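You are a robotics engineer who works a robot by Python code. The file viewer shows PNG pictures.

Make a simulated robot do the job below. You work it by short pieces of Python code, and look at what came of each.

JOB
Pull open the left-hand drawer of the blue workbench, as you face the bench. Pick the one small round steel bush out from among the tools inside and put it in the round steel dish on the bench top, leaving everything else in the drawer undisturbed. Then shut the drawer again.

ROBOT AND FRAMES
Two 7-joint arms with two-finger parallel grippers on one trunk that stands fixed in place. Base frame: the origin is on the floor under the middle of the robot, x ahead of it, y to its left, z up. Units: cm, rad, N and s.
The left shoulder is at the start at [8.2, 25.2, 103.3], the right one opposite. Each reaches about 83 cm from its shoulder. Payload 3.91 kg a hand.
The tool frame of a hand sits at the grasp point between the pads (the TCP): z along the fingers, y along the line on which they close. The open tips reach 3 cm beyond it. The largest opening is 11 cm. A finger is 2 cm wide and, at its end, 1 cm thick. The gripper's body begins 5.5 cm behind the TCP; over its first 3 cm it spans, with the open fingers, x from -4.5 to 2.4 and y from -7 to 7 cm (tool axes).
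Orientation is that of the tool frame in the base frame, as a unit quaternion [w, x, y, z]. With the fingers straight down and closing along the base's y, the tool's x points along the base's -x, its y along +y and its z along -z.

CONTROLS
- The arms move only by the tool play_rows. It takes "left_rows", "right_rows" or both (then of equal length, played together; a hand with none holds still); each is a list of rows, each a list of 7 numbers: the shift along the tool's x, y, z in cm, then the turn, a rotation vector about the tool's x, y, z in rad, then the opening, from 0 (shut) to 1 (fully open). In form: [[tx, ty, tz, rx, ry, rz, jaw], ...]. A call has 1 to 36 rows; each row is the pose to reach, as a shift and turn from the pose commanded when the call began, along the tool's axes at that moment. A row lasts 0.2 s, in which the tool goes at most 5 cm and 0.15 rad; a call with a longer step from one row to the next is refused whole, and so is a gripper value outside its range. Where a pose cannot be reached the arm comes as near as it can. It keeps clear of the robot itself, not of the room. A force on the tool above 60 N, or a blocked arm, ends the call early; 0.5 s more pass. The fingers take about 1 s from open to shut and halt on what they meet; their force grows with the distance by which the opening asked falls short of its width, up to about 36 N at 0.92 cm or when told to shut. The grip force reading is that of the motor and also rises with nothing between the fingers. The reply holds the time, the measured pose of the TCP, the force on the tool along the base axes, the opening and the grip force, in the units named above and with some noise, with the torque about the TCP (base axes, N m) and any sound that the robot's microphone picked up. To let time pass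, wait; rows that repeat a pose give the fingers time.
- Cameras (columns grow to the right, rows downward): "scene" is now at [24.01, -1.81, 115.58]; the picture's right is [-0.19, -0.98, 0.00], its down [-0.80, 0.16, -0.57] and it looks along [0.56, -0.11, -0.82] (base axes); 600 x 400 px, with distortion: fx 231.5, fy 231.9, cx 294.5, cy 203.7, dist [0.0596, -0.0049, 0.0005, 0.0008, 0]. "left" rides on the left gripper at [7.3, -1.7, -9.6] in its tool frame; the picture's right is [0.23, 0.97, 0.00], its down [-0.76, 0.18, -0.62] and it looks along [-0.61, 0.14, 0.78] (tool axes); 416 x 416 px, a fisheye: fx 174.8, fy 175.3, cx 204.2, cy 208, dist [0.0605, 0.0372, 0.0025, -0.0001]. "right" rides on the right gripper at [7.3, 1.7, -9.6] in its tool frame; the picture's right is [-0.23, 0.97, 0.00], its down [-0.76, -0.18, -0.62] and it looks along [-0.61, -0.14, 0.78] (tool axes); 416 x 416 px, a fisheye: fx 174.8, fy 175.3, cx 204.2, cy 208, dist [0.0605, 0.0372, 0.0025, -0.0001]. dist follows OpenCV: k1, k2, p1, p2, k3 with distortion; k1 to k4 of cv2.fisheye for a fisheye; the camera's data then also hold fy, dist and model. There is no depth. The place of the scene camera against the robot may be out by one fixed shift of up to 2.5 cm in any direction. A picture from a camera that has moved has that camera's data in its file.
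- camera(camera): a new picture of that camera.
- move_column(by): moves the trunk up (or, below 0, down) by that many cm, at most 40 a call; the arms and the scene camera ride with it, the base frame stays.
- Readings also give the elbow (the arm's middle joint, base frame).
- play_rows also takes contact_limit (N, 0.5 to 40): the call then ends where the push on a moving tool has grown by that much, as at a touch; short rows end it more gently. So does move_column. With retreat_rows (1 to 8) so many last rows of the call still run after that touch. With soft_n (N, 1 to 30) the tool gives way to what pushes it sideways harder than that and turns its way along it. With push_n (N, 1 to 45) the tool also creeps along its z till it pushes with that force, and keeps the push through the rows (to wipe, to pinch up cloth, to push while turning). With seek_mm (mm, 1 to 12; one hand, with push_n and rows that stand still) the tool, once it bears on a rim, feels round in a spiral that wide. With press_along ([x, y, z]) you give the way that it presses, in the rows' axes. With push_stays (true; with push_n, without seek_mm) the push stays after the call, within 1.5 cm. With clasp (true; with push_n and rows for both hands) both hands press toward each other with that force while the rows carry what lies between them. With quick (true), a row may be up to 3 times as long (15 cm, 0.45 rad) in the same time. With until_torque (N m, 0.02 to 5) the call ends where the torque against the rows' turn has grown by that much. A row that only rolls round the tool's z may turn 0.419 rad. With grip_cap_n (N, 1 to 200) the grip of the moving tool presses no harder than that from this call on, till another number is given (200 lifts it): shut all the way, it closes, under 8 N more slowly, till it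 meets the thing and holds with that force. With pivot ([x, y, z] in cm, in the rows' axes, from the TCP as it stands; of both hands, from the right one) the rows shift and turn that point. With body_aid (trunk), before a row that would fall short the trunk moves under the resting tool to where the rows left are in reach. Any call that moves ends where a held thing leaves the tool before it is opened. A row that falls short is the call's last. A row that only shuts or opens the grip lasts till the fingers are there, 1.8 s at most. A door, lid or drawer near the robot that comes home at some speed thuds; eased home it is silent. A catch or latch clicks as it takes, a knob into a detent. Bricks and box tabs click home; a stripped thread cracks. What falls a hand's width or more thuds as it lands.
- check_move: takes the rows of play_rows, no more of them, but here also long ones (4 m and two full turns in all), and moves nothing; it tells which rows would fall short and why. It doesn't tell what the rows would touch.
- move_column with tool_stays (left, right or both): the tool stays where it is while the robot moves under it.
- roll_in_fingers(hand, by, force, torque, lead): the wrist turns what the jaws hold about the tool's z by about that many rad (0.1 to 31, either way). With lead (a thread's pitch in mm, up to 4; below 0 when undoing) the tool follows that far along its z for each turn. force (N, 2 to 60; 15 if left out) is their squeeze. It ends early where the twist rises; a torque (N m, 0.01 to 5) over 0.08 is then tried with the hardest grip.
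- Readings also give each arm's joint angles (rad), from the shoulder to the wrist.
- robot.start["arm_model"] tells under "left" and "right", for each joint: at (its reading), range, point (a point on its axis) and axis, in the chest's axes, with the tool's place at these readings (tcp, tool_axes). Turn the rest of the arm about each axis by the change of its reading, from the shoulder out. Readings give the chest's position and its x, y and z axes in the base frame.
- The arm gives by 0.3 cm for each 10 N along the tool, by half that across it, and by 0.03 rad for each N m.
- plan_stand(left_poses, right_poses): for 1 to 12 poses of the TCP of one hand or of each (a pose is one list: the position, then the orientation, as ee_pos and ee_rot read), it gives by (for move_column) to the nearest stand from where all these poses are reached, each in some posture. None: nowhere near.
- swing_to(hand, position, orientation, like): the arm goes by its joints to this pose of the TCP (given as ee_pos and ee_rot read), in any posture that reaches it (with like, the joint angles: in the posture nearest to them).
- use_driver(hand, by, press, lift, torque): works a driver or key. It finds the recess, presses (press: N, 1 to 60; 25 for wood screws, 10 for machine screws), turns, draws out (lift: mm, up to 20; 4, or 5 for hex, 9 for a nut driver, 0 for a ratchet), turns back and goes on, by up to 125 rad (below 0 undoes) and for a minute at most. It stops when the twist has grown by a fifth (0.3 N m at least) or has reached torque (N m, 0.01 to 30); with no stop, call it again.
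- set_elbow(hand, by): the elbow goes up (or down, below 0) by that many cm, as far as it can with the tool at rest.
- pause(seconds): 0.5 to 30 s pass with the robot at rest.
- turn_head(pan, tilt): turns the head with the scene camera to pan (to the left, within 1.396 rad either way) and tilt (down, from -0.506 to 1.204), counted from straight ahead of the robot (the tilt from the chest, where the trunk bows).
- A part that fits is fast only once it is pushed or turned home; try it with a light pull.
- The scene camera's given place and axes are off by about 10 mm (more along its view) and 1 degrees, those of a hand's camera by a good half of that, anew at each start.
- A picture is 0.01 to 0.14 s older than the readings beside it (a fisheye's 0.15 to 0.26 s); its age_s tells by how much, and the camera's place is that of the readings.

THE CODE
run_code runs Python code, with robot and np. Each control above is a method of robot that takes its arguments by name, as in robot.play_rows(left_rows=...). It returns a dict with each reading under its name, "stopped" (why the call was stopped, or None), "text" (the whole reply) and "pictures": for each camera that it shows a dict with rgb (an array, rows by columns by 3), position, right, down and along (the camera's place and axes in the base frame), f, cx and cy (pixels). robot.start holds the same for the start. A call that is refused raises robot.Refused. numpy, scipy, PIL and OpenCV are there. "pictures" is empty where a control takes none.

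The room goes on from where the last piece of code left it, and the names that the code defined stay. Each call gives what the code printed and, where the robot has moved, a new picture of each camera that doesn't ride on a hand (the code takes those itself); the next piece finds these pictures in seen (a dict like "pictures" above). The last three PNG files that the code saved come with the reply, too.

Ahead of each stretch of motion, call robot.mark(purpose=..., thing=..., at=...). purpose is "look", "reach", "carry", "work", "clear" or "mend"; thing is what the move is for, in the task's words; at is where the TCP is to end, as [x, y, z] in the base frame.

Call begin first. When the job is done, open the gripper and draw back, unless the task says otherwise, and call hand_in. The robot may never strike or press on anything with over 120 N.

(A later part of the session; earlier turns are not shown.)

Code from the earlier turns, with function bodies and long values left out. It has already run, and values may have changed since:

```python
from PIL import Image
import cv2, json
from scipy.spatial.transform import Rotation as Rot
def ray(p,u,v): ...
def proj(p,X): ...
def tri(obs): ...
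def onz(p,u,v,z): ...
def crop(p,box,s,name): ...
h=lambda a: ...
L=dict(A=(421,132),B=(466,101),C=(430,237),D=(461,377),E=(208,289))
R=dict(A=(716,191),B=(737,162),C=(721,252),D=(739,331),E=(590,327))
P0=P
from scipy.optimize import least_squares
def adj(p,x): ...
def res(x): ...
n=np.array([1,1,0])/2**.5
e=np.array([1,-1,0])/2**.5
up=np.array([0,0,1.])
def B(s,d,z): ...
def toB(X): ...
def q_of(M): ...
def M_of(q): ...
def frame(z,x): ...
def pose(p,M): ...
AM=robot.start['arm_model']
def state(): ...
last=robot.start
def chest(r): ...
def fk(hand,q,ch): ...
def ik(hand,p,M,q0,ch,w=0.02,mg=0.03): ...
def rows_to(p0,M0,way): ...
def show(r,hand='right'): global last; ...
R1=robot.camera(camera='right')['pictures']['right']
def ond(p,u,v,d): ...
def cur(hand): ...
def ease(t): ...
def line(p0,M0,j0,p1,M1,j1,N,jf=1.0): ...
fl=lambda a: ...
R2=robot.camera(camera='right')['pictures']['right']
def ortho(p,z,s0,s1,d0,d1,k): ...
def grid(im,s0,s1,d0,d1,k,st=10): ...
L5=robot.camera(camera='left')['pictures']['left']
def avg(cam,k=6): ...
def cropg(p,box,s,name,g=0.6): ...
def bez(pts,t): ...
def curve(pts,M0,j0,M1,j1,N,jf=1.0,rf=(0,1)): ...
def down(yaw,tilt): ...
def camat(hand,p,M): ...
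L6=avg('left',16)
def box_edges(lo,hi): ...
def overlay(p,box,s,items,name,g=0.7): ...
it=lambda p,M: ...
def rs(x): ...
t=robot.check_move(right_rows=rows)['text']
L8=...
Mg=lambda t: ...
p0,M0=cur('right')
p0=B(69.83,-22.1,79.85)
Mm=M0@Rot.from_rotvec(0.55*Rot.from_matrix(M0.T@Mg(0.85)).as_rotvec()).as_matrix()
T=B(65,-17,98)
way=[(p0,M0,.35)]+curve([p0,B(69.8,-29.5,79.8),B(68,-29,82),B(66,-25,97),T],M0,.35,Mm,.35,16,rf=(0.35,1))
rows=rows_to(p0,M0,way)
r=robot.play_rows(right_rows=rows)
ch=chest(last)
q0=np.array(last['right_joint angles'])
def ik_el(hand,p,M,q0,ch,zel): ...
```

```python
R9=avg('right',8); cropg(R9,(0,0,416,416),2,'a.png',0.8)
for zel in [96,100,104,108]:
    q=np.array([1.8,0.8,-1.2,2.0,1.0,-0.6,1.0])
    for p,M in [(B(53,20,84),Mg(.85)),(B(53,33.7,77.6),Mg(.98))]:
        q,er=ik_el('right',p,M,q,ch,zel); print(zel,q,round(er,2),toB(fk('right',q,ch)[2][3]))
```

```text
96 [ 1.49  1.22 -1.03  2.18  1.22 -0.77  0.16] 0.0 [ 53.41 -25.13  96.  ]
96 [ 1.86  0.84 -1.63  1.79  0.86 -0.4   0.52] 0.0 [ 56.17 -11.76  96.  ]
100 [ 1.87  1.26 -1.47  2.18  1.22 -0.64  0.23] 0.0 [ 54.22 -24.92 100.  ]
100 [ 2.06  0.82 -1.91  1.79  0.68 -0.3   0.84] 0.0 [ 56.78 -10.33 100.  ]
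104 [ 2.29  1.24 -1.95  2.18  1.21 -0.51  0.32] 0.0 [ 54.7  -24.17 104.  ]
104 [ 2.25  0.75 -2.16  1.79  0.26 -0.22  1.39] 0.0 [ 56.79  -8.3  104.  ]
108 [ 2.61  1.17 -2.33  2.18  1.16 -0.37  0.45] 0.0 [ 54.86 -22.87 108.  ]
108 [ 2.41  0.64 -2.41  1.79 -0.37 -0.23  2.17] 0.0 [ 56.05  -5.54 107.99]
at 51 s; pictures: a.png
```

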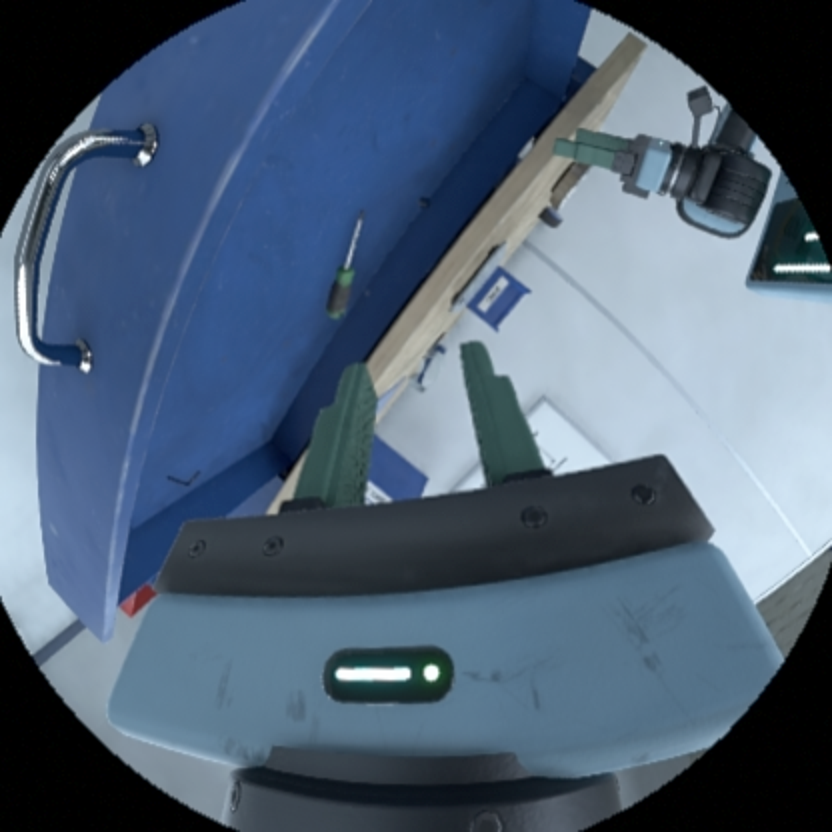

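```python
X,er=tri([(R9,*h((424,203))),(L8,194.2,188.5)]); print(toB(X),er)
print(toB(tri([(R9,*h((363,212))),(L8,*h((234,317)))])[0]))
pl,Ml_=cur('left')
def sideview(p,pos,M,y,name,k=30,g=0.7):
    zz,xx=np.meshgrid(np.arange(5,-27,-1/k),np.arange(-9,13,1/k))
    X=pos+np.stack([xx.ravel(),0*xx.ravel()+y,zz.ravel()],1)@M.T
    uv=proj(p,X).astype(np.float32)
    im=cv2.remap((255*(p['rgb']/255.)**g).astype(np.uint8),uv[:,0].reshape(xx.shape),uv[:,1].reshape(xx.shape),cv2.INTER_CUBIC)
    for z in range(4,-27,-2):
        cv2.putText(im,str(z),(int((5-z)*k)-8,12),0,.45,(255,0,0),1)
        for x in range(-8,13,2): cv2.circle(im,(int((5-z)*k),int((x+9)*k)),2,(255,0,0),-1)
    for x in range(-8,13,2): cv2.putText(im,str(x),(0,int((x+9)*k)+4),0,.45,(255,0,0),1)
    Image.fromarray(im).save(name)
print('cam in left tool',Ml_.T@(R9['position']-pl))
sideview(R9,pl,Ml_,0,'a.png')
crop(R9,(265,35,395,130),8,'b.png')
q1,er=ik_el('right',B(54,18,86),Mg(.85),np.array([1.5,1.22,-1.03,2.18,1.22,-0.77,0.16]),ch,98); print(q1,er)
for t in np.linspace(0,1,11):
    a,T_,pts=fk('right',q0+(q1-q0)*t,ch); print(round(t,2),toB(a),'cam',toB(a+T_@[9,2,-11]),'wr',toB(pts[5]),'el',toB(pts[3]))
```

```text
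[53.01 36.65 76.2 ] [0.09, 0.09]
[60.7  19.37 75.44]
cam in left tool [  8.44 -53.97  -8.79]
[ 1.53  1.3  -1.03  2.19  1.34 -0.76  0.09] 5.252515677376718e-07
0.0 [ 65.02 -17.08  98.03] cam [ 59.42 -30.28  97.58] wr [ 67.85 -34.36 105.39] el [ 40.11 -39.    92.71]
0.1 [ 65.89 -11.59  95.26] cam [ 60.5  -24.88  95.63] wr [ 69.05 -28.36 103.6 ] el [ 42.02 -37.3   91.7 ]
0.2 [66.06 -6.17 93.08] cam [ 60.93 -19.53  94.13] wr [ 69.39 -22.35 102.46] el [ 43.88 -35.55  91.16]
0.3 [65.61 -1.05 91.41] cam [ 60.75 -14.46  92.97] wr [ 68.89 -16.61 101.8 ] el [ 45.65 -33.84  91.05]
0.4 [64.67  3.6  90.14] cam [60.08 -9.87 92.01] wr [ 67.66 -11.37 101.45] el [ 47.28 -32.23  91.34]
0.5 [63.36  7.66 89.18] cam [59.02 -5.88 91.15] wr [ 65.84  -6.82 101.22] el [ 48.74 -30.79  91.97]
0.6 [61.77 11.06 88.41] cam [57.72 -2.57 90.31] wr [ 63.63  -3.06 100.97] el [ 50.01 -29.54  92.88]
0.7 [60.   13.79 87.75] cam [56.3   0.02 89.44] wr [ 61.19  -0.15 100.61] el [ 51.06 -28.54  94.01]
0.8 [58.1  15.83 87.16] cam [54.84  1.92 88.51] wr [ 58.7    1.92 100.08] el [ 51.89 -27.79  95.28]
0.9 [56.09 17.22 86.58] cam [53.41  3.15 87.52] wr [56.27  3.19 99.38] el [ 52.5  -27.32  96.63]
1.0 [54. 18. 86.] cam [52.   3.8 86.5] wr [54.    3.72 98.53] el [ 52.9  -27.11  98.  ]
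at 51 s; pictures: a.png, b.png
```

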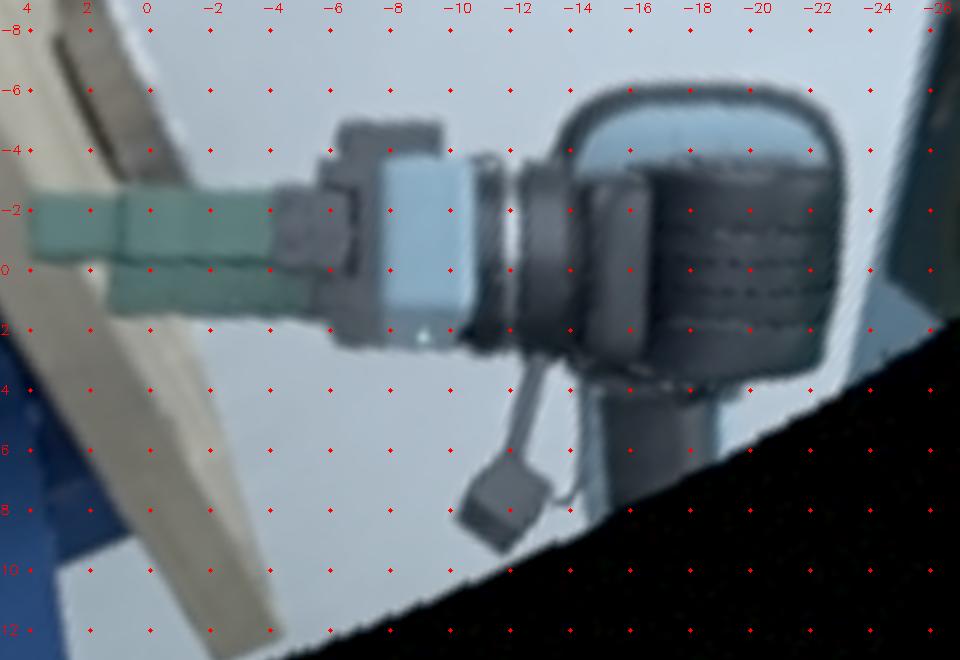

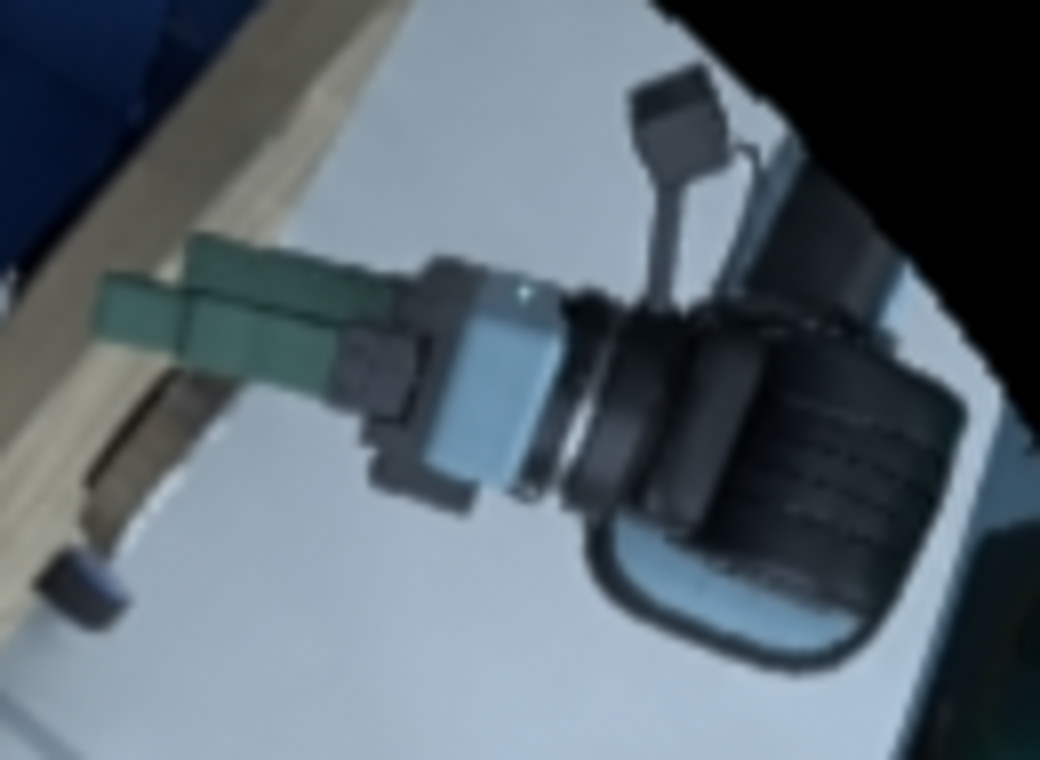

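```python
T=B(53.2,21,83); Mv=Mg(.92)
q1,er=ik_el('right',T,Mv,q1,ch,98.5); print(q1,er)
for t in np.linspace(0,1,6):
    a,T_,pts=fk('right',q0+(q1-q0)*t,ch); print(round(t,2),toB(a),'cam',toB(a+T_@[9.8,2,-11.7]),'wr',toB(pts[5]),'el',toB(pts[3]))
robot.mark(purpose="reach",thing="small round steel bush",at=fl(T))
r=robot.swing_to(hand='right',position=fl(T),orientation=fl(q_of(Mv)),like=fl(q1)); show(r)
R10=avg('right',10); pose10=cur('right'); cropg(R10,(0,0,416,416),2,'a.png',0.7)
u,v=proj(R10,X)[0].round().astype(int); print(u,v); cropg(R10,(u-20,v-20,u+20,v+20),22,'b.png',0.55)
L10=avg('left'); cropg(L10,(0,0,416,416),2,'c.png',0.7)
```

```text
[ 1.75  1.24 -1.4   2.15  1.15 -0.55  0.24] 1.8469938402348227e-06
0.0 [ 65.02 -17.08  98.03] cam [ 59.01 -31.23  97.32] wr [ 67.85 -34.36 105.39] el [ 40.11 -39.    92.71]
0.2 [66.78 -5.12 91.5 ] cam [ 60.74 -19.22  92.7 ] wr [ 69.74 -21.34 100.93] el [ 44.1  -35.02  90.54]
0.4 [65.48  5.93 87.68] cam [59.72 -8.2  89.71] wr [67.79 -9.12 99.04] el [ 47.82 -31.03  90.49]
0.6 [62.24 14.35 85.65] cam [57.   -0.03 87.31] wr [63.19 -0.04 98.02] el [ 50.86 -27.72  92.19]
0.8 [57.97 19.42 84.33] cam [53.93  4.57 84.85] wr [57.83  4.9  96.59] el [ 52.98 -25.54  95.08]
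1.0 [53.2 21.  83. ] cam [51.2   5.75 82.29] wr [53.2   5.88 94.5 ] el [ 54.1 -24.7  98.5]
stopped None | t 56.4 | pos [52.51, -22.72, 82.91] B [53.2  21.06 82.91] | rot [0.409, -0.344, 0.828, 0.171] | F [-0.4, -0.8, 0.2] | T [0.0, 0.04, 0.02] | open 3.85 0.1 | q [1.759, 1.243, -1.403, 2.15, 1.162, -0.552, 0.23] | elbow [21.0, -55.68, 98.42] | chest [6.51, 0.03, 104.58]
212 162
at 56 s; pictures: scene, a.png, b.png, c.png
```

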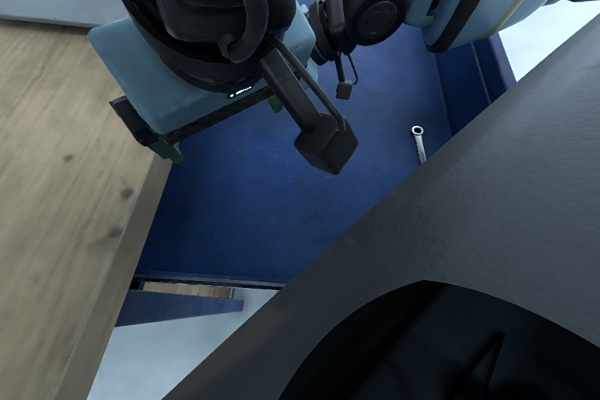

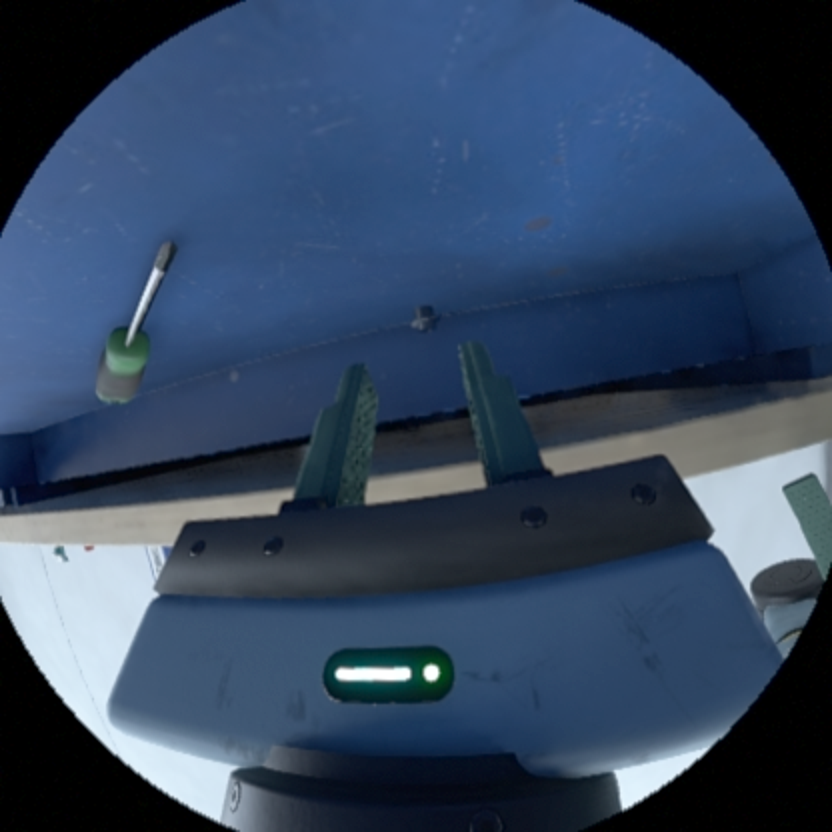

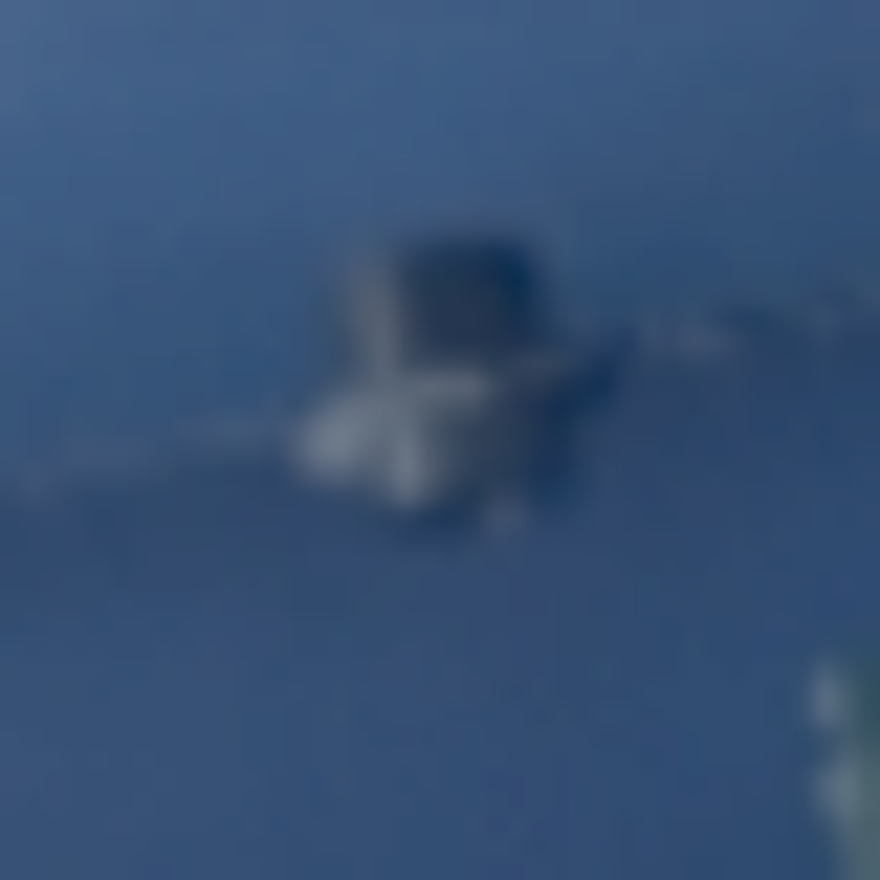

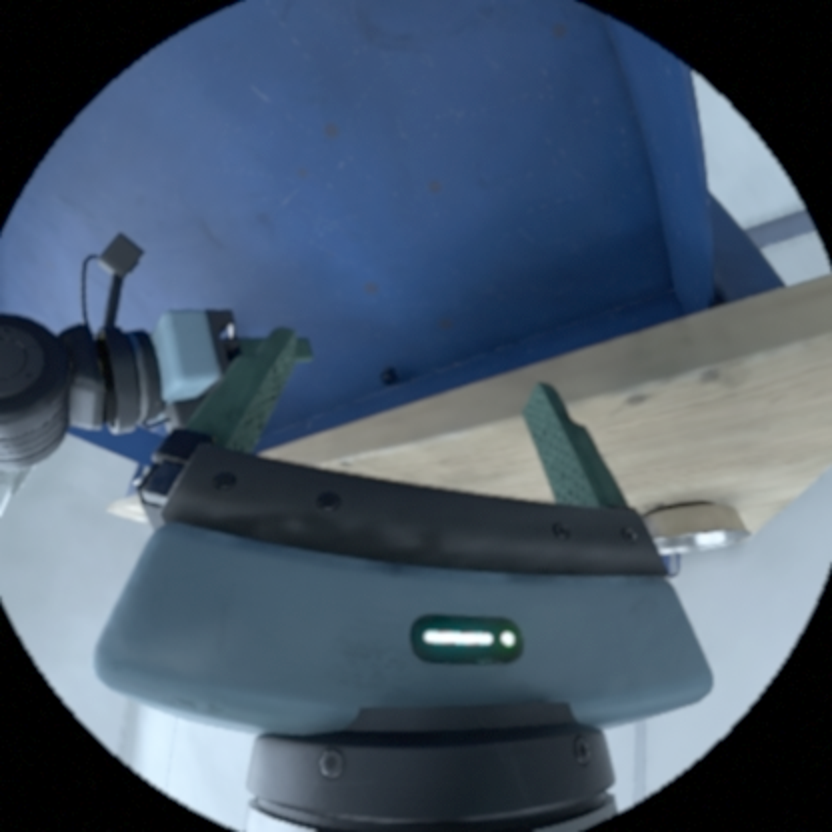

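```python
def fing(p,M,w): return [(p,M,(-1,w/2,0),(1,w/2+1,3),(255,255,0)),(p,M,(-1,-w/2-1,0),(1,-w/2,3),(255,255,0))]
overlay(R10,(150,140,290,260),7,fing(*pose10,3.85),'a.png')
def toolpose(p,hand='right'):
    ref=P0[hand]; pr=np.array(robot.start[hand+'_ee_pos']); Mr=M_of(robot.start[hand+'_ee_rot'])
    C0=np.stack([ref['right'],ref['down'],ref['along']],1); C=np.stack([p['right'],p['down'],p['along']],1)
    M=C@C0.T@Mr; return p['position']-M@Mr.T@(ref['position']-pr),M
overlay(R1,(100,140,330,260),5,fing(*toolpose(R1),11),'b.png')
def lines(p,Ls,name,box=(0,0,416,416),s=3,g=0.7):
    im=Image.fromarray((255*(p['rgb']/255.)**g).astype(np.uint8)).crop(box); im=np.array(im.resize((im.width*s,im.height*s),Image.BICUBIC))
    for d,z in Ls:
        for uv in (proj(p,[B(s_,d,z) for s_ in np.arange(15,120,2.)])-box[:2]+.5)*s: cv2.circle(im,tuple(int(a) for a in uv),1,(255,0,0),-1)
    Image.fromarray(im).save(name)
lines(R10,[(29.7,86.7),(39.5,75.1)],'c.png',(0,100,416,300))
```

```text
at 56 s; pictures: a.png, b.png, c.png
```

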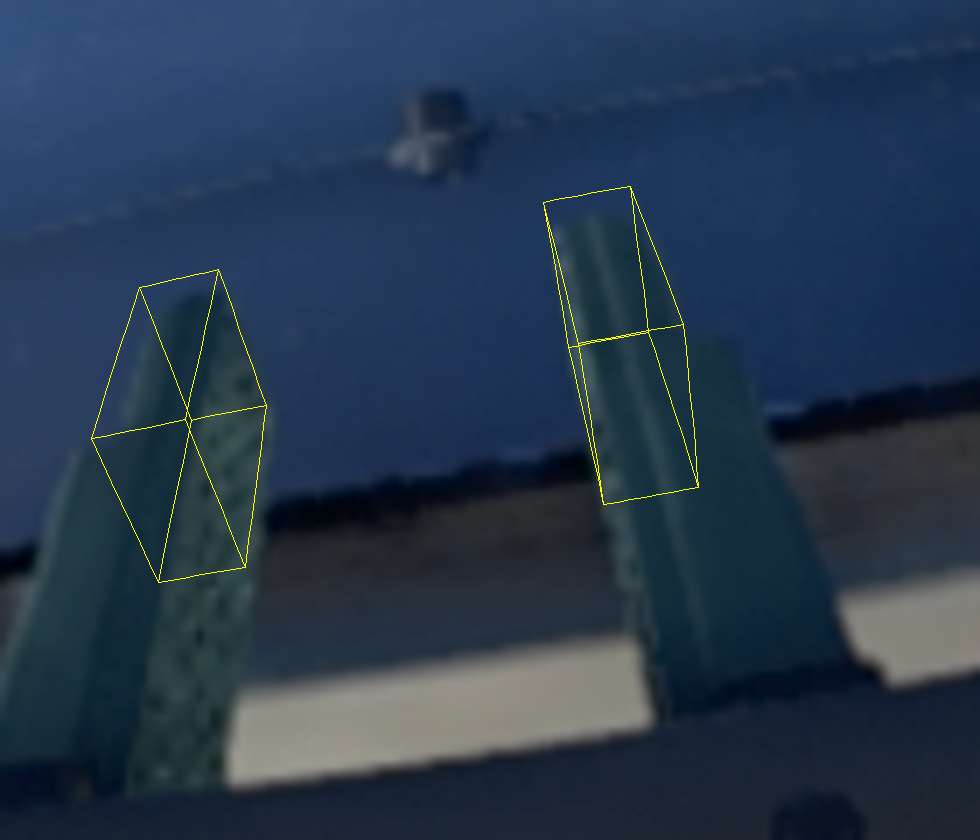

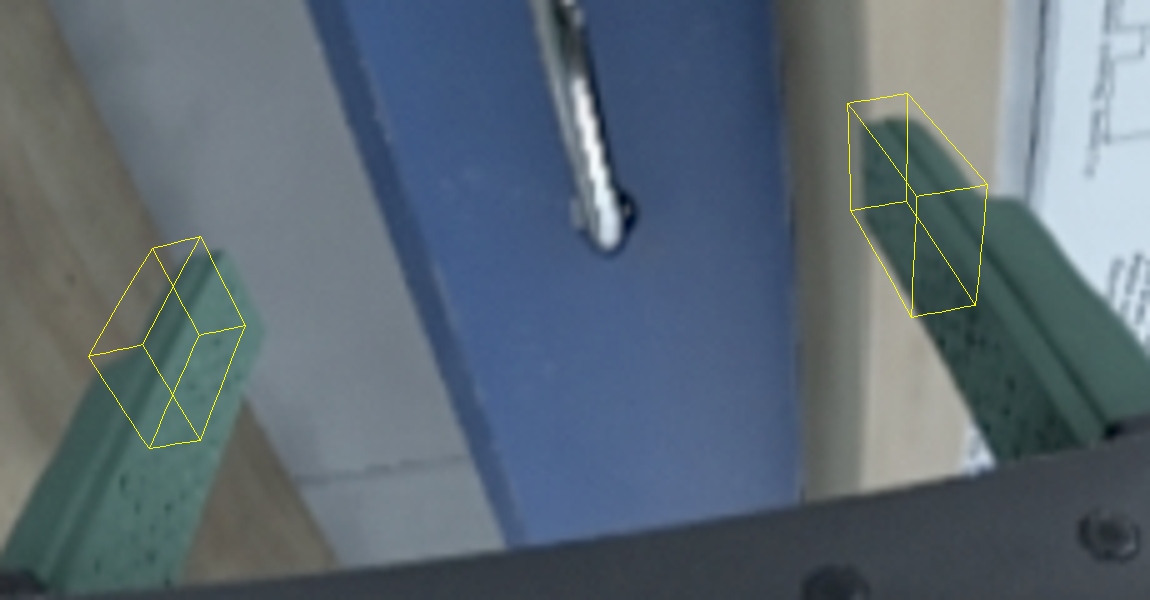

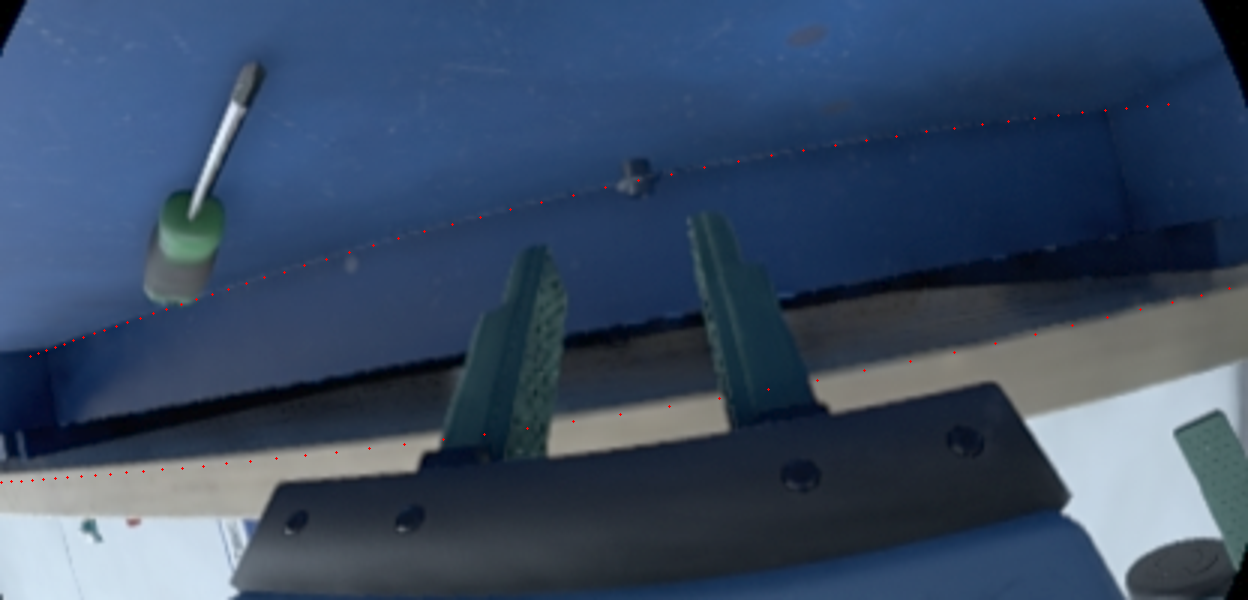

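```python
from scipy.ndimage import map_coordinates, gaussian_filter1d
def edgepts(p,d,z,ss,chan,sign,w=7):
    img=chan(p['rgb'].astype(float)); out=[]
    for s_ in ss:
        a,b=proj(p,[B(s_,d,z),B(s_+.3,d,z)]); t=(b-a)/np.linalg.norm(b-a); nn=np.array([-t[1],t[0]])
        if (proj(p,B(s_,d,z+.3))[0]-a)@nn<0: nn=-nn
        k=np.arange(-w,w,.1); pts=a+k[:,None]*nn
        g=np.gradient(gaussian_filter1d(map_coordinates(img,[pts[:,1],pts[:,0]],order=1),5))*sign
        out.append(pts[np.argmax(g)])
    return np.array(out)
lum=lambda a:a.mean(2); blue=lambda a:a[...,2]-a[...,0]
E=[('low',R1,edgepts(R1,29.7,86.6,np.arange(58,71,2.),lum,1)),
   ('low',R2,edgepts(R2,29.7,86.6,np.arange(60,73,2.),lum,1,12)),
   ('low',R10,edgepts(R10,29.7,86.2,[20,25,30,35,40,43,49.5,51,52.5,60,63,66,70,80],lum,1,4)),
   ('top',R1,edgepts(R1,29.7,90,np.arange(58,72,2.),blue,1)),
   ('top',R2,edgepts(R2,29.7,90,np.arange(63,74,2.),blue,1,12)),
   ('top',R10,edgepts(R10,29.7,89.6,[18,22,26,74,80,90],blue,1,4)),
   ('low',P0['right'],edgepts(P0['right'],29.7,86.2,[25,30,35,40,45,50,55,85,90],blue,-1,3)),
   ('low',R9,edgepts(R9,29.7,86.2,[25,28,40,45,50,55,60,65,70,75],blue,-1,4)),
   ('low',L10,edgepts(L10,29.7,86.2,[22,25,28,31,34,37,40,45,50,55],blue,-1,6)),
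   ('top',L5,edgepts(L5,29.7,89.9,[25,30,35,40,45,55,65,75],blue,1,5))]
for k,p,pts in E: print(k,toB(p['position']),np.array([toB(ond(p,u,v,29.7))[2] for u,v in pts]))
lines(R9,[(29.7,86.2),(39.5,75.1)],'a.png',(110,0,350,260),4)
```

```text
low [62.65 11.1  80.42] [86.63 86.61 86.64 86.65 86.61 86.63 86.62]
low [62.81 20.32 81.47] [86.65 87.11 86.97 87.02 87.05 87.05 87.05]
low [51.7   8.98 82.92] [85.59 85.78 86.58 86.54 86.57 86.53 85.72 86.52 86.39 86.06 86.29 86.31
 86.35 86.25]
top [62.65 11.1  80.42] [90.1  90.1  90.09 90.1  90.1  90.11 90.11]
top [62.81 20.32 81.47] [90.56 90.59 90.6  90.61 90.61 90.64]
top [51.7   8.98 82.92] [88.95 88.98 90.08 89.21 89.78 89.68]
low [ 48.25   2.12 128.46] [86.02 86.01 85.96 86.01 85.95 85.95 85.21 85.87 85.92]
low [ 60.58 -28.32  97.91] [86.65 85.95 86.71 85.95 85.98 85.94 86.17 85.97 85.96 86.03]
low [28.01 12.57 99.27] [86.07 86.01 85.99 86.02 86.04 86.   86.   86.04 86.05 85.98]
top [ 30.07  32.89 118.1 ] [86.87 86.75 87.06 87.21 87.71 88.13 88.5  89.71]
at 56 s; pictures: a.png
```

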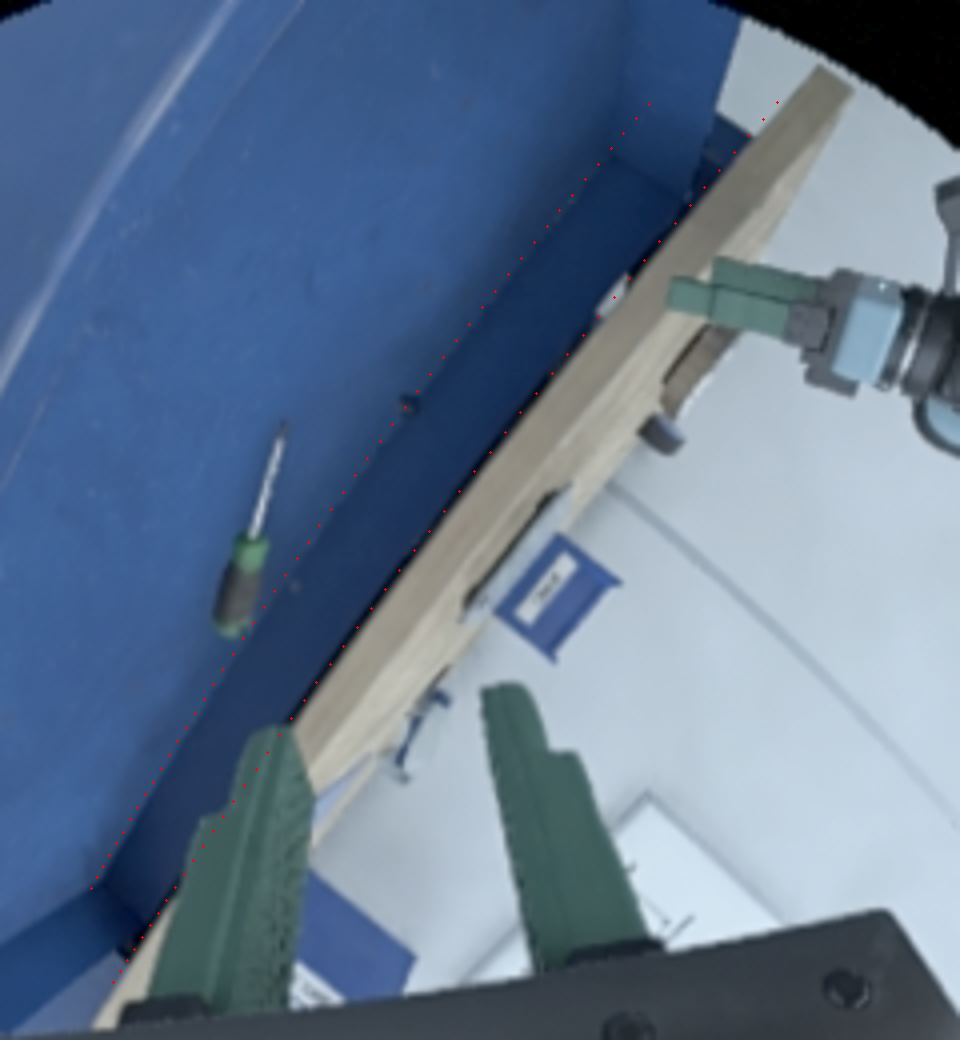

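```python
def cal(p,hand,x):
    pos,M=toolpose(p,hand); q=dict(p); Rr=M@Rot.from_rotvec(x[3:6]).as_matrix()@M.T
    q['position']=p['position']+M@x[:3]
    for k in ['right','down','along']: q[k]=Rr@p[k]
    return q
keep={0:range(7),1:range(1,7),2:[2,3,4,5,8,10,11,12,13],3:range(7),4:range(6),5:[4,5],6:[0,1,2,3,4,5,7,8],7:[1,3,4,5,7,8,9],8:range(10),9:range(8)}
EE=[(E[i][0],E[i][1],'left' if i>=8 else 'right',E[i][2][list(k)]) for i,k in keep.items()]
c5=lambda u,v:(100+u/5-.5,140+v/5-.5); c7=lambda u,v:(150+u/7-.5,140+v/7-.5); c9=lambda u,v:(110+u/4-.5,v/4-.5); c3=lambda u,v:(u/3-.5,100+v/3-.5)
FO=[(R1,(1,5.5,3),c5(862,117)),(R1,(-1,5.5,3),c5(866,228)),(R1,(1,-5.5,3),c5(222,248)),(R1,(-1,-5.5,3),c5(266,335)),(R10,(1,1.925,3),c7(553,220)),(R10,(1,-1.925,3),c7(227,286)),(R10,(-1,-1.925,3),c7(277,420))]
PT={'sd':[(R9,'right',c9(285,421)),(R10,'right',c3(257,64)),(L6,'left',h((232,313))),(L5,'left',h((156,236)))],
    'stain':[(R10,'right',c3(806,37)),(L10,'left',h((371,289))),(R9,'right',c9(425,288))],
    'cl':[(R10,'right',c3(1106,111)),(R9,'right',c9(616,155)),(L10,'left',h((673,288)))],
    'cr':[(R10,'right',c3(45,349)),(R9,'right',c9(104,879))],
    'spot':[(R10,'right',c3(351,265)),(R9,'right',c9(296,586))],
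    'bush':[(R10,'right',(192+455/22-.5,142+395/22-.5)),(R9,'right',c9(408,404)),(L10,'left',h((389,376)))]}
for k in 'ABCDE': PT[k]=[(P0['left'],'left',h(L[k])),(P0['right'],'right',h(R[k]))]
PT['A'].append((L10,'left',h((637,400)))); PT['B'].append((L10,'left',h((710,376))))
def bundle(verbose=True):
    names=list(PT); x0=np.concatenate([np.zeros(12),[29.7,86.3,89.9,0]]+[tri([(p,*uv) for p,hd,uv in PT[k]])[0] for k in names])
    def f(x):
        cx={'right':x[:6],'left':x[6:12]}; r=[x[:3]/.35,x[3:6]/.007,x[6:9]/.35,x[9:12]/.007,[x[15]/.003]]
        for k,p,hd,pts in EE:
            q=cal(p,hd,cx[hd]); A=B(50,x[12],x[13] if k=='low' else x[14]); dv=e+n*x[15]
            nn=np.cross(dv,A-q['position']); nn/=np.linalg.norm(nn)
            r.append([175*(ray(q,*uv)[1]@nn)/0.6/np.sqrt(len(pts)/2) for uv in pts])
        for p,X_,uv in FO:
            pos,M=toolpose(p); r.append((proj(cal(p,'right',cx['right']),pos+M@X_)[0]-uv)/1.2)
        for i,k in enumerate(names):
            for p,hd,uv in PT[k]: r.append((proj(cal(p,hd,cx[hd]),x[16+3*i:19+3*i])[0]-uv)/.7)
            if k in 'ABCDE': r.append([(x[18+3*i]-x[14]-.1)/.1])
        return np.concatenate(r)
    o=least_squares(f,x0,loss='soft_l1'); sd=np.sqrt(np.diag(np.linalg.inv(o.jac.T@o.jac)))
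    print('R',o.x[:3],np.degrees(o.x[3:6]),'L',o.x[6:9],np.degrees(o.x[9:12]),'\nedge',o.x[12:15],o.x[15],sd[12:15],'rms',np.sqrt(np.mean(o.fun**2)),np.abs(o.fun).max())
    out={}
    for i,k in enumerate(names): out[k]=o.x[16+3*i:19+3*i]; print(k,toB(out[k]),sd[16+3*i:19+3*i])
    return o.x,out
xb,PX=bundle()
Rc=cal(R10,'right',xb[:6]); db=PX['bush']@n
for nm,(u,v),dd in [('base front',(440,235),-.7),('baseL',(345,290),0),('baseR',(540,270),0),('collarL',(295,445),0),('collarR',(620,370),0),('top',(470,520),0),('topL',(385,490),0),('topR',(570,480),0)]:
    print(nm,toB(ond(Rc,192+u/22-.5,142+v/22-.5,db+dd)))
```

```text
R [ 0.15 -0.26  0.22] [ 0.26  0.14 -0.12] L [ 0.67 -0.22 -0.32] [ 0.37 -0.15  0.08] 
edge [28.94 86.03 89.24] -0.004676109444498293 [0.1  0.06 0.09] rms 0.6465229953394371 2.301965828646052
sd [60.65 18.26 75.1 ] [0.19 0.1  0.13]
stain [46.26 25.56 74.51] [0.12 0.17 0.13]
cl [21.8  39.05 74.83] [0.16 0.32 0.19]
cr [117.53  40.31  74.76] [1.14 0.4  0.34]
spot [73.56 39.86 75.69] [0.83 0.27 0.23]
bush [53.2  36.21 75.58] [0.24 0.2  0.14]
A [27.7  30.18 89.52] [0.17 0.16 0.15]
B [23.76 29.85 89.41] [0.16 0.16 0.13]
C [31.19 37.24 89.33] [0.16 0.16 0.13]
D [35.2  50.33 89.36] [0.19 0.2  0.13]
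E [50.03 29.63 89.36] [0.18 0.15 0.13]
base front [53.07 35.51 74.59]
baseL [53.85 36.21 74.64]
baseR [52.45 36.21 74.79]
collarL [54.42 36.21 75.7 ]
collarR [52.02 36.21 75.63]
top [53.28 36.21 76.5 ]
topL [53.84 36.21 76.16]
topR [52.52 36.21 76.35]
at 56 s; pictures: none, as the robot has not moved
```

```python
import itertools
def boxpts(lo,hi,st=0.3):
    return np.concatenate([a+(b-a)*np.linspace(0,1,int(np.linalg.norm(b-a)/st)+2)[:,None] for a,b in box_edges(lo,hi)])
Cc=np.array([[-0.23,0.97,0],[-0.76,-0.18,-0.62],[-0.61,-0.14,0.78]])
def parts(w):
    a=np.linspace(0,6.283,24)
    return dict(cam=np.array([7.3,1.7,-9.6])+boxpts((-1.17,-1.17,-2.8),(1.17,1.17,-.4))@Cc,bump=boxpts((-4.5,-2.5,-9.3),(-2.4,2.5,-5.7)),body=boxpts((-2.4,-6.3,-10.5),(2.4,6.3,-5.5)),
      fing=np.concatenate([boxpts((-1,w/2,0),(1,w/2+1,3)),boxpts((-1,-w/2-1,0),(1,-w/2,3)),boxpts((-1.1,w/2,-5.5),(1.1,w/2+1.5,0)),boxpts((-1.1,-w/2-1.5,-5.5),(1.1,-w/2,0))]),
      wrist=np.concatenate([np.stack([r_*np.cos(a),r_*np.sin(a),z+0*a],1) for r_,z in [(3.3,-10.6),(3.3,-12),(3.3,-14),(4.5,-16),(4.5,-19),(4.5,-22)]]))
env=dict(de=28.95,zl=86.03,zt=89.35,zf=74.65,db=39.3)
def clear(p,M,w):
    out={}
    for k,v in parts(w).items():
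        X=p+v@M.T; d=X@n; z=X[:,2]
        a=env['de']-d; b=np.maximum(env['zl']-z,z-env['zt'])
        sd=np.where((a>0)&(b>0),np.hypot(a,b),np.maximum(a,b))
        out[k]=(round(float(sd.min()),2),round(float((z-env['zf']).min()),2))
        if k=='fing': out['back']=round(float(env['db']-d.max()),2)
    return out
Rz=lambda a:Rot.from_rotvec([0,0,a]).as_matrix()
Mu=lambda psi,th:down(np.pi/4-psi,th)@Rz(np.pi)
bush=B(53.2,36.2,75.65)
def gpose(psi,th,w,over=0.7,tz=0.3):
    M=Mu(psi,th); f=n*np.cos(psi)+e*np.sin(psi)
    return bush+f*over+up*tz+M[:,1]*w-M[:,2]*3,M
for psi,th,w in [(0,1.17,0),(0.3,1.15,2),(0.45,1.15,3),(0.55,1.15,3.7),(0.55,1.13,3.7),(0.7,1.13,3.7)]:
    p,M=gpose(psi,th,w); print(psi,th,w,toB(p),clear(p,M,min(11,2*(w+1.8))))
p,M=gpose(.55,1.14,3.7); ch=chest(last); q0=np.array(last['right_joint angles'])
for seed in [q0+[0,0,0,0,0,0,2.7],q0+[0,0,0,0,0,0,-3],np.array([1.76,1.2,-1.4,2.1,-2,.55,.2])]:
    q=seed; print()
    for pp,MM,ze in [(p-n*10+up*5,M,99),(p,M,98),(p-n*14+up*22,M,102),(np.array([58,21.5,94]),down(.8,.75)@Rz(np.pi),105)]:
        q,er=ik_el('right',pp,MM,q,ch,ze); print(q,round(er,2),toB(fk('right',q,ch)[2][3]),toB(fk('right',q,ch)[2][5]))
```

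```text
0 1.17 0 [53.2  34.14 77.12] {'cam': (-0.12, 12.5), 'bump': (8.58, 0.55), 'body': (3.78, 2.41), 'fing': (5.75, 0.38), 'back': 2.01, 'wrist': (3.71, 3.6)}
0.3 1.15 2 [54.51 33.66 77.18] {'cam': (0.15, 12.7), 'bump': (8.09, 0.75), 'body': (2.85, 2.58), 'fing': (5.6, 0.39), 'back': 1.21, 'wrist': (3.44, 3.87)}
0.45 1.15 3 [55.01 33.06 77.18] {'cam': (0.6, 12.7), 'bump': (7.97, 0.75), 'body': (2.54, 2.58), 'fing': (5.6, 0.39), 'back': 0.88, 'wrist': (3.43, 3.87)}
0.55 1.15 3.7 [55.29 32.53 77.18] {'cam': (0.97, 12.7), 'bump': (7.92, 0.75), 'body': (2.42, 2.58), 'fing': (5.6, 0.39), 'back': 0.69, 'wrist': (3.41, 3.87)}
0.55 1.13 3.7 [55.3  32.55 77.23] {'cam': (0.75, 12.89), 'bump': (7.67, 0.94), 'body': (2.17, 2.76), 'fing': (5.46, 0.4), 'back': 0.68, 'wrist': (3.16, 4.15)}
0.7 1.13 3.7 [54.73 32.28 77.23] {'cam': (0.72, 12.89), 'bump': (7.36, 0.94), 'body': (2.15, 2.76), 'fing': (5.46, 0.4), 'back': 0.43, 'wrist': (2.63, 4.15)}

[ 0.69  0.06  0.04  2.25  0.29 -1.23  2.97] 0.02 [29.37 -9.12 70.68] [46.29  7.83 90.15]
[ 0.8  -0.37  0.14  1.92  0.11 -1.03  2.61] 0.02 [21.92  2.85 73.59] [46.29 17.84 85.15]
[ 1.28 -0.37  0.4   2.43  0.05 -1.98  2.55] 0.2 [31.42 11.38 80.94] [ 46.21   3.92 106.97]
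[ 1.57 -0.37 -0.59  1.3   0.48 -1.43  2.97] 6.15 [32.74 16.41 88.49] [ 31.5   41.91 105.84]

[ 1.94  1.11 -1.8   2.25 -0.   -0.92 -1.57] 0.0 [ 55.66 -20.21  99.  ] [46.28  7.82 90.14]
[ 1.99  0.75 -1.94  1.92 -0.05 -0.92 -1.38] 0.0 [56.34 -8.36 98.  ] [46.28 17.82 85.14]
[ 1.95  1.29 -1.19  2.43  0.7  -1.06 -2.04] 0.0 [ 54.07 -25.59 102.  ] [ 46.27   3.82 107.13]
[ 2.2  -0.15 -1.48  1.24  1.13 -1.05 -2.45] 0.0 [ 41.    16.45 105.  ] [ 26.    43.26 107.9 ]

[ 0.8   0.69 -0.35  2.25 -2.83  1.04  0.52] 0.6 [ 43.72 -20.52  78.2 ] [46.89  7.6  90.49]
[ 0.79 -0.05 -0.04  1.9  -2.83  0.98 -0.29] 2.17 [29.11 -4.04 71.49] [48.33 16.33 84.44]
[ 1.95  1.29 -1.19  2.43 -2.44  1.06  1.1 ] 0.0 [ 54.08 -25.58 102.  ] [ 46.27   3.83 107.14]
[ 2.2  -0.15 -1.48  1.24 -2.02  1.05  0.69] 0.0 [ 40.99  16.46 105.  ] [ 25.99  43.27 107.91]
at 56 s; pictures: none, as the robot has not moved
```

```python
p0,M0=cur('left'); Mp=down(-0.3,0.55); T=B(31,36,97)
c=camat('left',T,Mp); print(toB(c['position']),2*proj(c,[B(51,27,89)]))
way=curve([p0,B(34.5,22,96.5),T],M0,1,Mp,1,10); rows=rows_to(p0,M0,way); ok=True
for p,M,j in way:
    for sy in [-6.5,6.5]:
        b=toB(p+M@np.array([1,sy,3]))
        if b[1]>27.5 and b[2]<91.3: print('low',b); ok=False
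t=robot.check_move(left_rows=rows)['text']; print(t)
```

```text
[ 21.99  29.34 101.36] [[180.96 337.47]]
every row is in reach
at 56 s; pictures: scene
```

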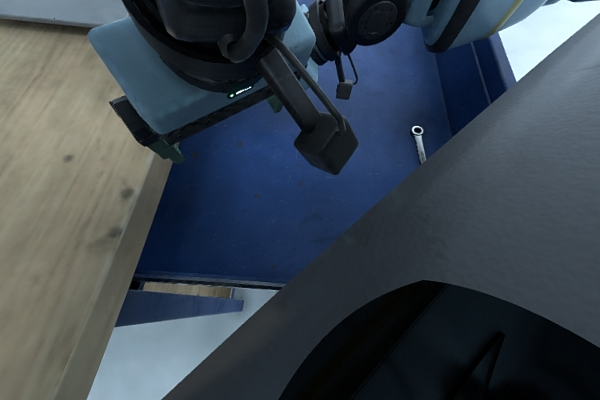

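```python
robot.mark(purpose="clear",thing="left-hand drawer",at=fl(T))
r=robot.play_rows(left_rows=rows); show(r,'left')
pg,Mgr=gpose(.55,1.14,3.7); ch=chest(last); q0=np.array(last['right_joint angles'])
pre=pg-n*9+up*3.5
q1,er=ik_el('right',pre,Mgr,np.array([1.94,1.11,-1.8,2.25,0,-0.92,-1.57]),ch,100); print(q1,er)
for t in np.linspace(0,1,11):
    a,T_,pts=fk('right',q0+(q1-q0)*t,ch); print(round(t,2),toB(a),clear(a,T_,3.85))
```

```text
stopped None | t 58.7 | pos [47.36, 3.51, 96.91] B [31.01 35.97 96.91] | rot [0.269, 0.143, 0.951, -0.044] | F [-0.2, -0.1, -0.8] | T [0.0, -0.02, 0.01] | open 10.99 0.1 | q [2.491, 0.464, -1.581, 2.129, -1.794, 1.421, -1.73] | elbow [37.76, 37.44, 113.39] | chest [6.51, 0.03, 104.58]
{"left joints allow a turn about the tool's z of": [1.222, -4.887]}
[ 2.04  1.05 -1.95  2.21 -0.07 -0.93 -1.45] 7.442912280756825e-07
0.0 [53.26 20.99 83.09] {'cam': (20.35, 7.06), 'bump': (9.79, 13.8), 'body': (10.86, 9.86), 'fing': (6.36, 5.82), 'back': 15.31, 'wrist': (14.67, 12.24)}
0.1 [53.35 21.04 81.84] {'cam': (20.62, 6.3), 'bump': (9.14, 11.97), 'body': (9.73, 7.42), 'fing': (6.52, 3.84), 'back': 14.89, 'wrist': (14.08, 11.39)}
0.2 [53.54 21.12 80.79] {'cam': (20.2, 5.84), 'bump': (8.69, 10.21), 'body': (8.67, 5.46), 'fing': (6.69, 2.25), 'back': 14.48, 'wrist': (13.61, 10.62)}
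0.3 [53.82 21.23 79.98] {'cam': (19.45, 6.1), 'bump': (8.45, 8.58), 'body': (7.76, 4.09), 'fing': (6.64, 1.11), 'back': 14.08, 'wrist': (13.24, 9.94)}
0.4 [54.15 21.39 79.39] {'cam': (18.43, 7.01), 'bump': (8.39, 7.19), 'body': (7.05, 3.38), 'fing': (6.54, 0.45), 'back': 13.72, 'wrist': (12.92, 9.31)}
0.5 [54.5  21.61 79.05] {'cam': (17.05, 8.44), 'bump': (8.66, 5.97), 'body': (6.57, 3.07), 'fing': (6.57, 0.18), 'back': 13.4, 'wrist': (12.63, 8.78)}
0.6 [54.83 21.89 78.94] {'cam': (15.51, 10.23), 'bump': (9.28, 4.71), 'body': (6.34, 2.47), 'fing': (6.5, 0.01), 'back': 13.12, 'wrist': (12.36, 8.34)}
0.7 [55.12 22.23 79.07] {'cam': (13.95, 12.19), 'bump': (9.69, 3.87), 'body': (6.33, 2.51), 'fing': (6.1, 0.33), 'back': 12.87, 'wrist': (12.1, 7.99)}
0.8 [55.31 22.63 79.41] {'cam': (12.45, 13.84), 'bump': (10.06, 3.52), 'body': (5.85, 3.19), 'fing': (5.79, 1.11), 'back': 12.38, 'wrist': (11.87, 7.74)}
0.9 [55.38 23.07 79.97] {'cam': (11.25, 15.2), 'bump': (10.42, 3.69), 'body': (5.58, 4.45), 'fing': (5.57, 2.32), 'back': 11.94, 'wrist': (11.69, 7.58)}
1.0 [55.3  23.54 80.7 ] {'cam': (10.34, 16.3), 'bump': (10.69, 4.34), 'body': (5.59, 6.17), 'fing': (5.4, 3.89), 'back': 11.55, 'wrist': (11.55, 7.51)}
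at 59 s; pictures: scene
```

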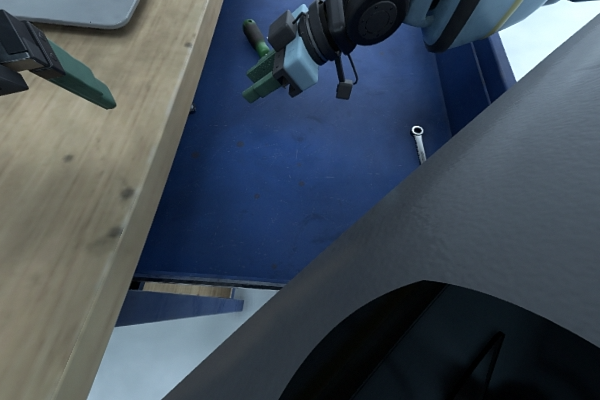

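```python
S11=avg('scene'); L11=avg('left'); pose11=cur('right')
p0,M0=cur('right'); pre=pg-n*8+up*3.5; N=28
def trap(t,a=0.15):
    v=1/(1-a)
    return v*t*t/(2*a) if t<a else (1-v*(1-t)**2/(2*a) if t>1-a else v*(t-a/2))
way=[]
for i in range(1,N+1):
    t=trap(i/N); M=down(np.pi/4-.55*t,.92+(1.14-.92)*t)@Rz(-np.pi*t)
    way.append((p0+(pre-p0)*t**2.5,M,.35+.65*np.clip((t-.78)/.22,0,1)))
rows=rows_to(p0,M0,way)
print(min(min(min(v) for k,v in clear(p,M,j*11).items() if k!='back') for p,M,j in way))
print(np.max([np.linalg.norm(Rot.from_matrix(a[1].T@b[1]).as_rotvec()) for a,b in zip(way[:-1],way[1:])]))
t=robot.check_move(right_rows=rows)['text']; print(t)
if 'every row' in t:
    robot.mark(purpose="reach",thing="small round steel bush",at=fl(pre))
    r=robot.play_rows(right_rows=rows); show(r)
    R12=avg('right',10); pose12=cur('right'); cropg(R12,(0,0,416,416),2,'a.png',0.7)
    u,v=proj(cal(R12,'right',xb[:6]),bush)[0].round().astype(int); print(u,v); cropg(R12,(u-20,v-20,u+20,v+20),22,'b.png',0.55); uv12=(u,v)
    L12=avg('left'); cropg(L12,(0,0,416,416),2,'c.png',0.7)
```

```text
3.0
0.123782213756011
every row is in reach
stopped None | t 64.7 | pos [56.39, -21.81, 80.73] B [55.3  24.45 80.73] | rot [-0.06, 0.835, 0.1, 0.538] | F [-0.1, -0.1, -0.3] | T [-0.02, 0.0, 0.02] | open 10.8 0.1 | q [1.972, 1.028, -1.859, 2.192, -0.038, -0.939, -1.51] | elbow [27.46, -52.15, 98.91] | chest [6.52, 0.02, 104.55]
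{"right joints allow a turn about the tool's z of": [6.283, -1.92]}
148 176
at 65 s; pictures: scene, a.png, b.png, c.png
```

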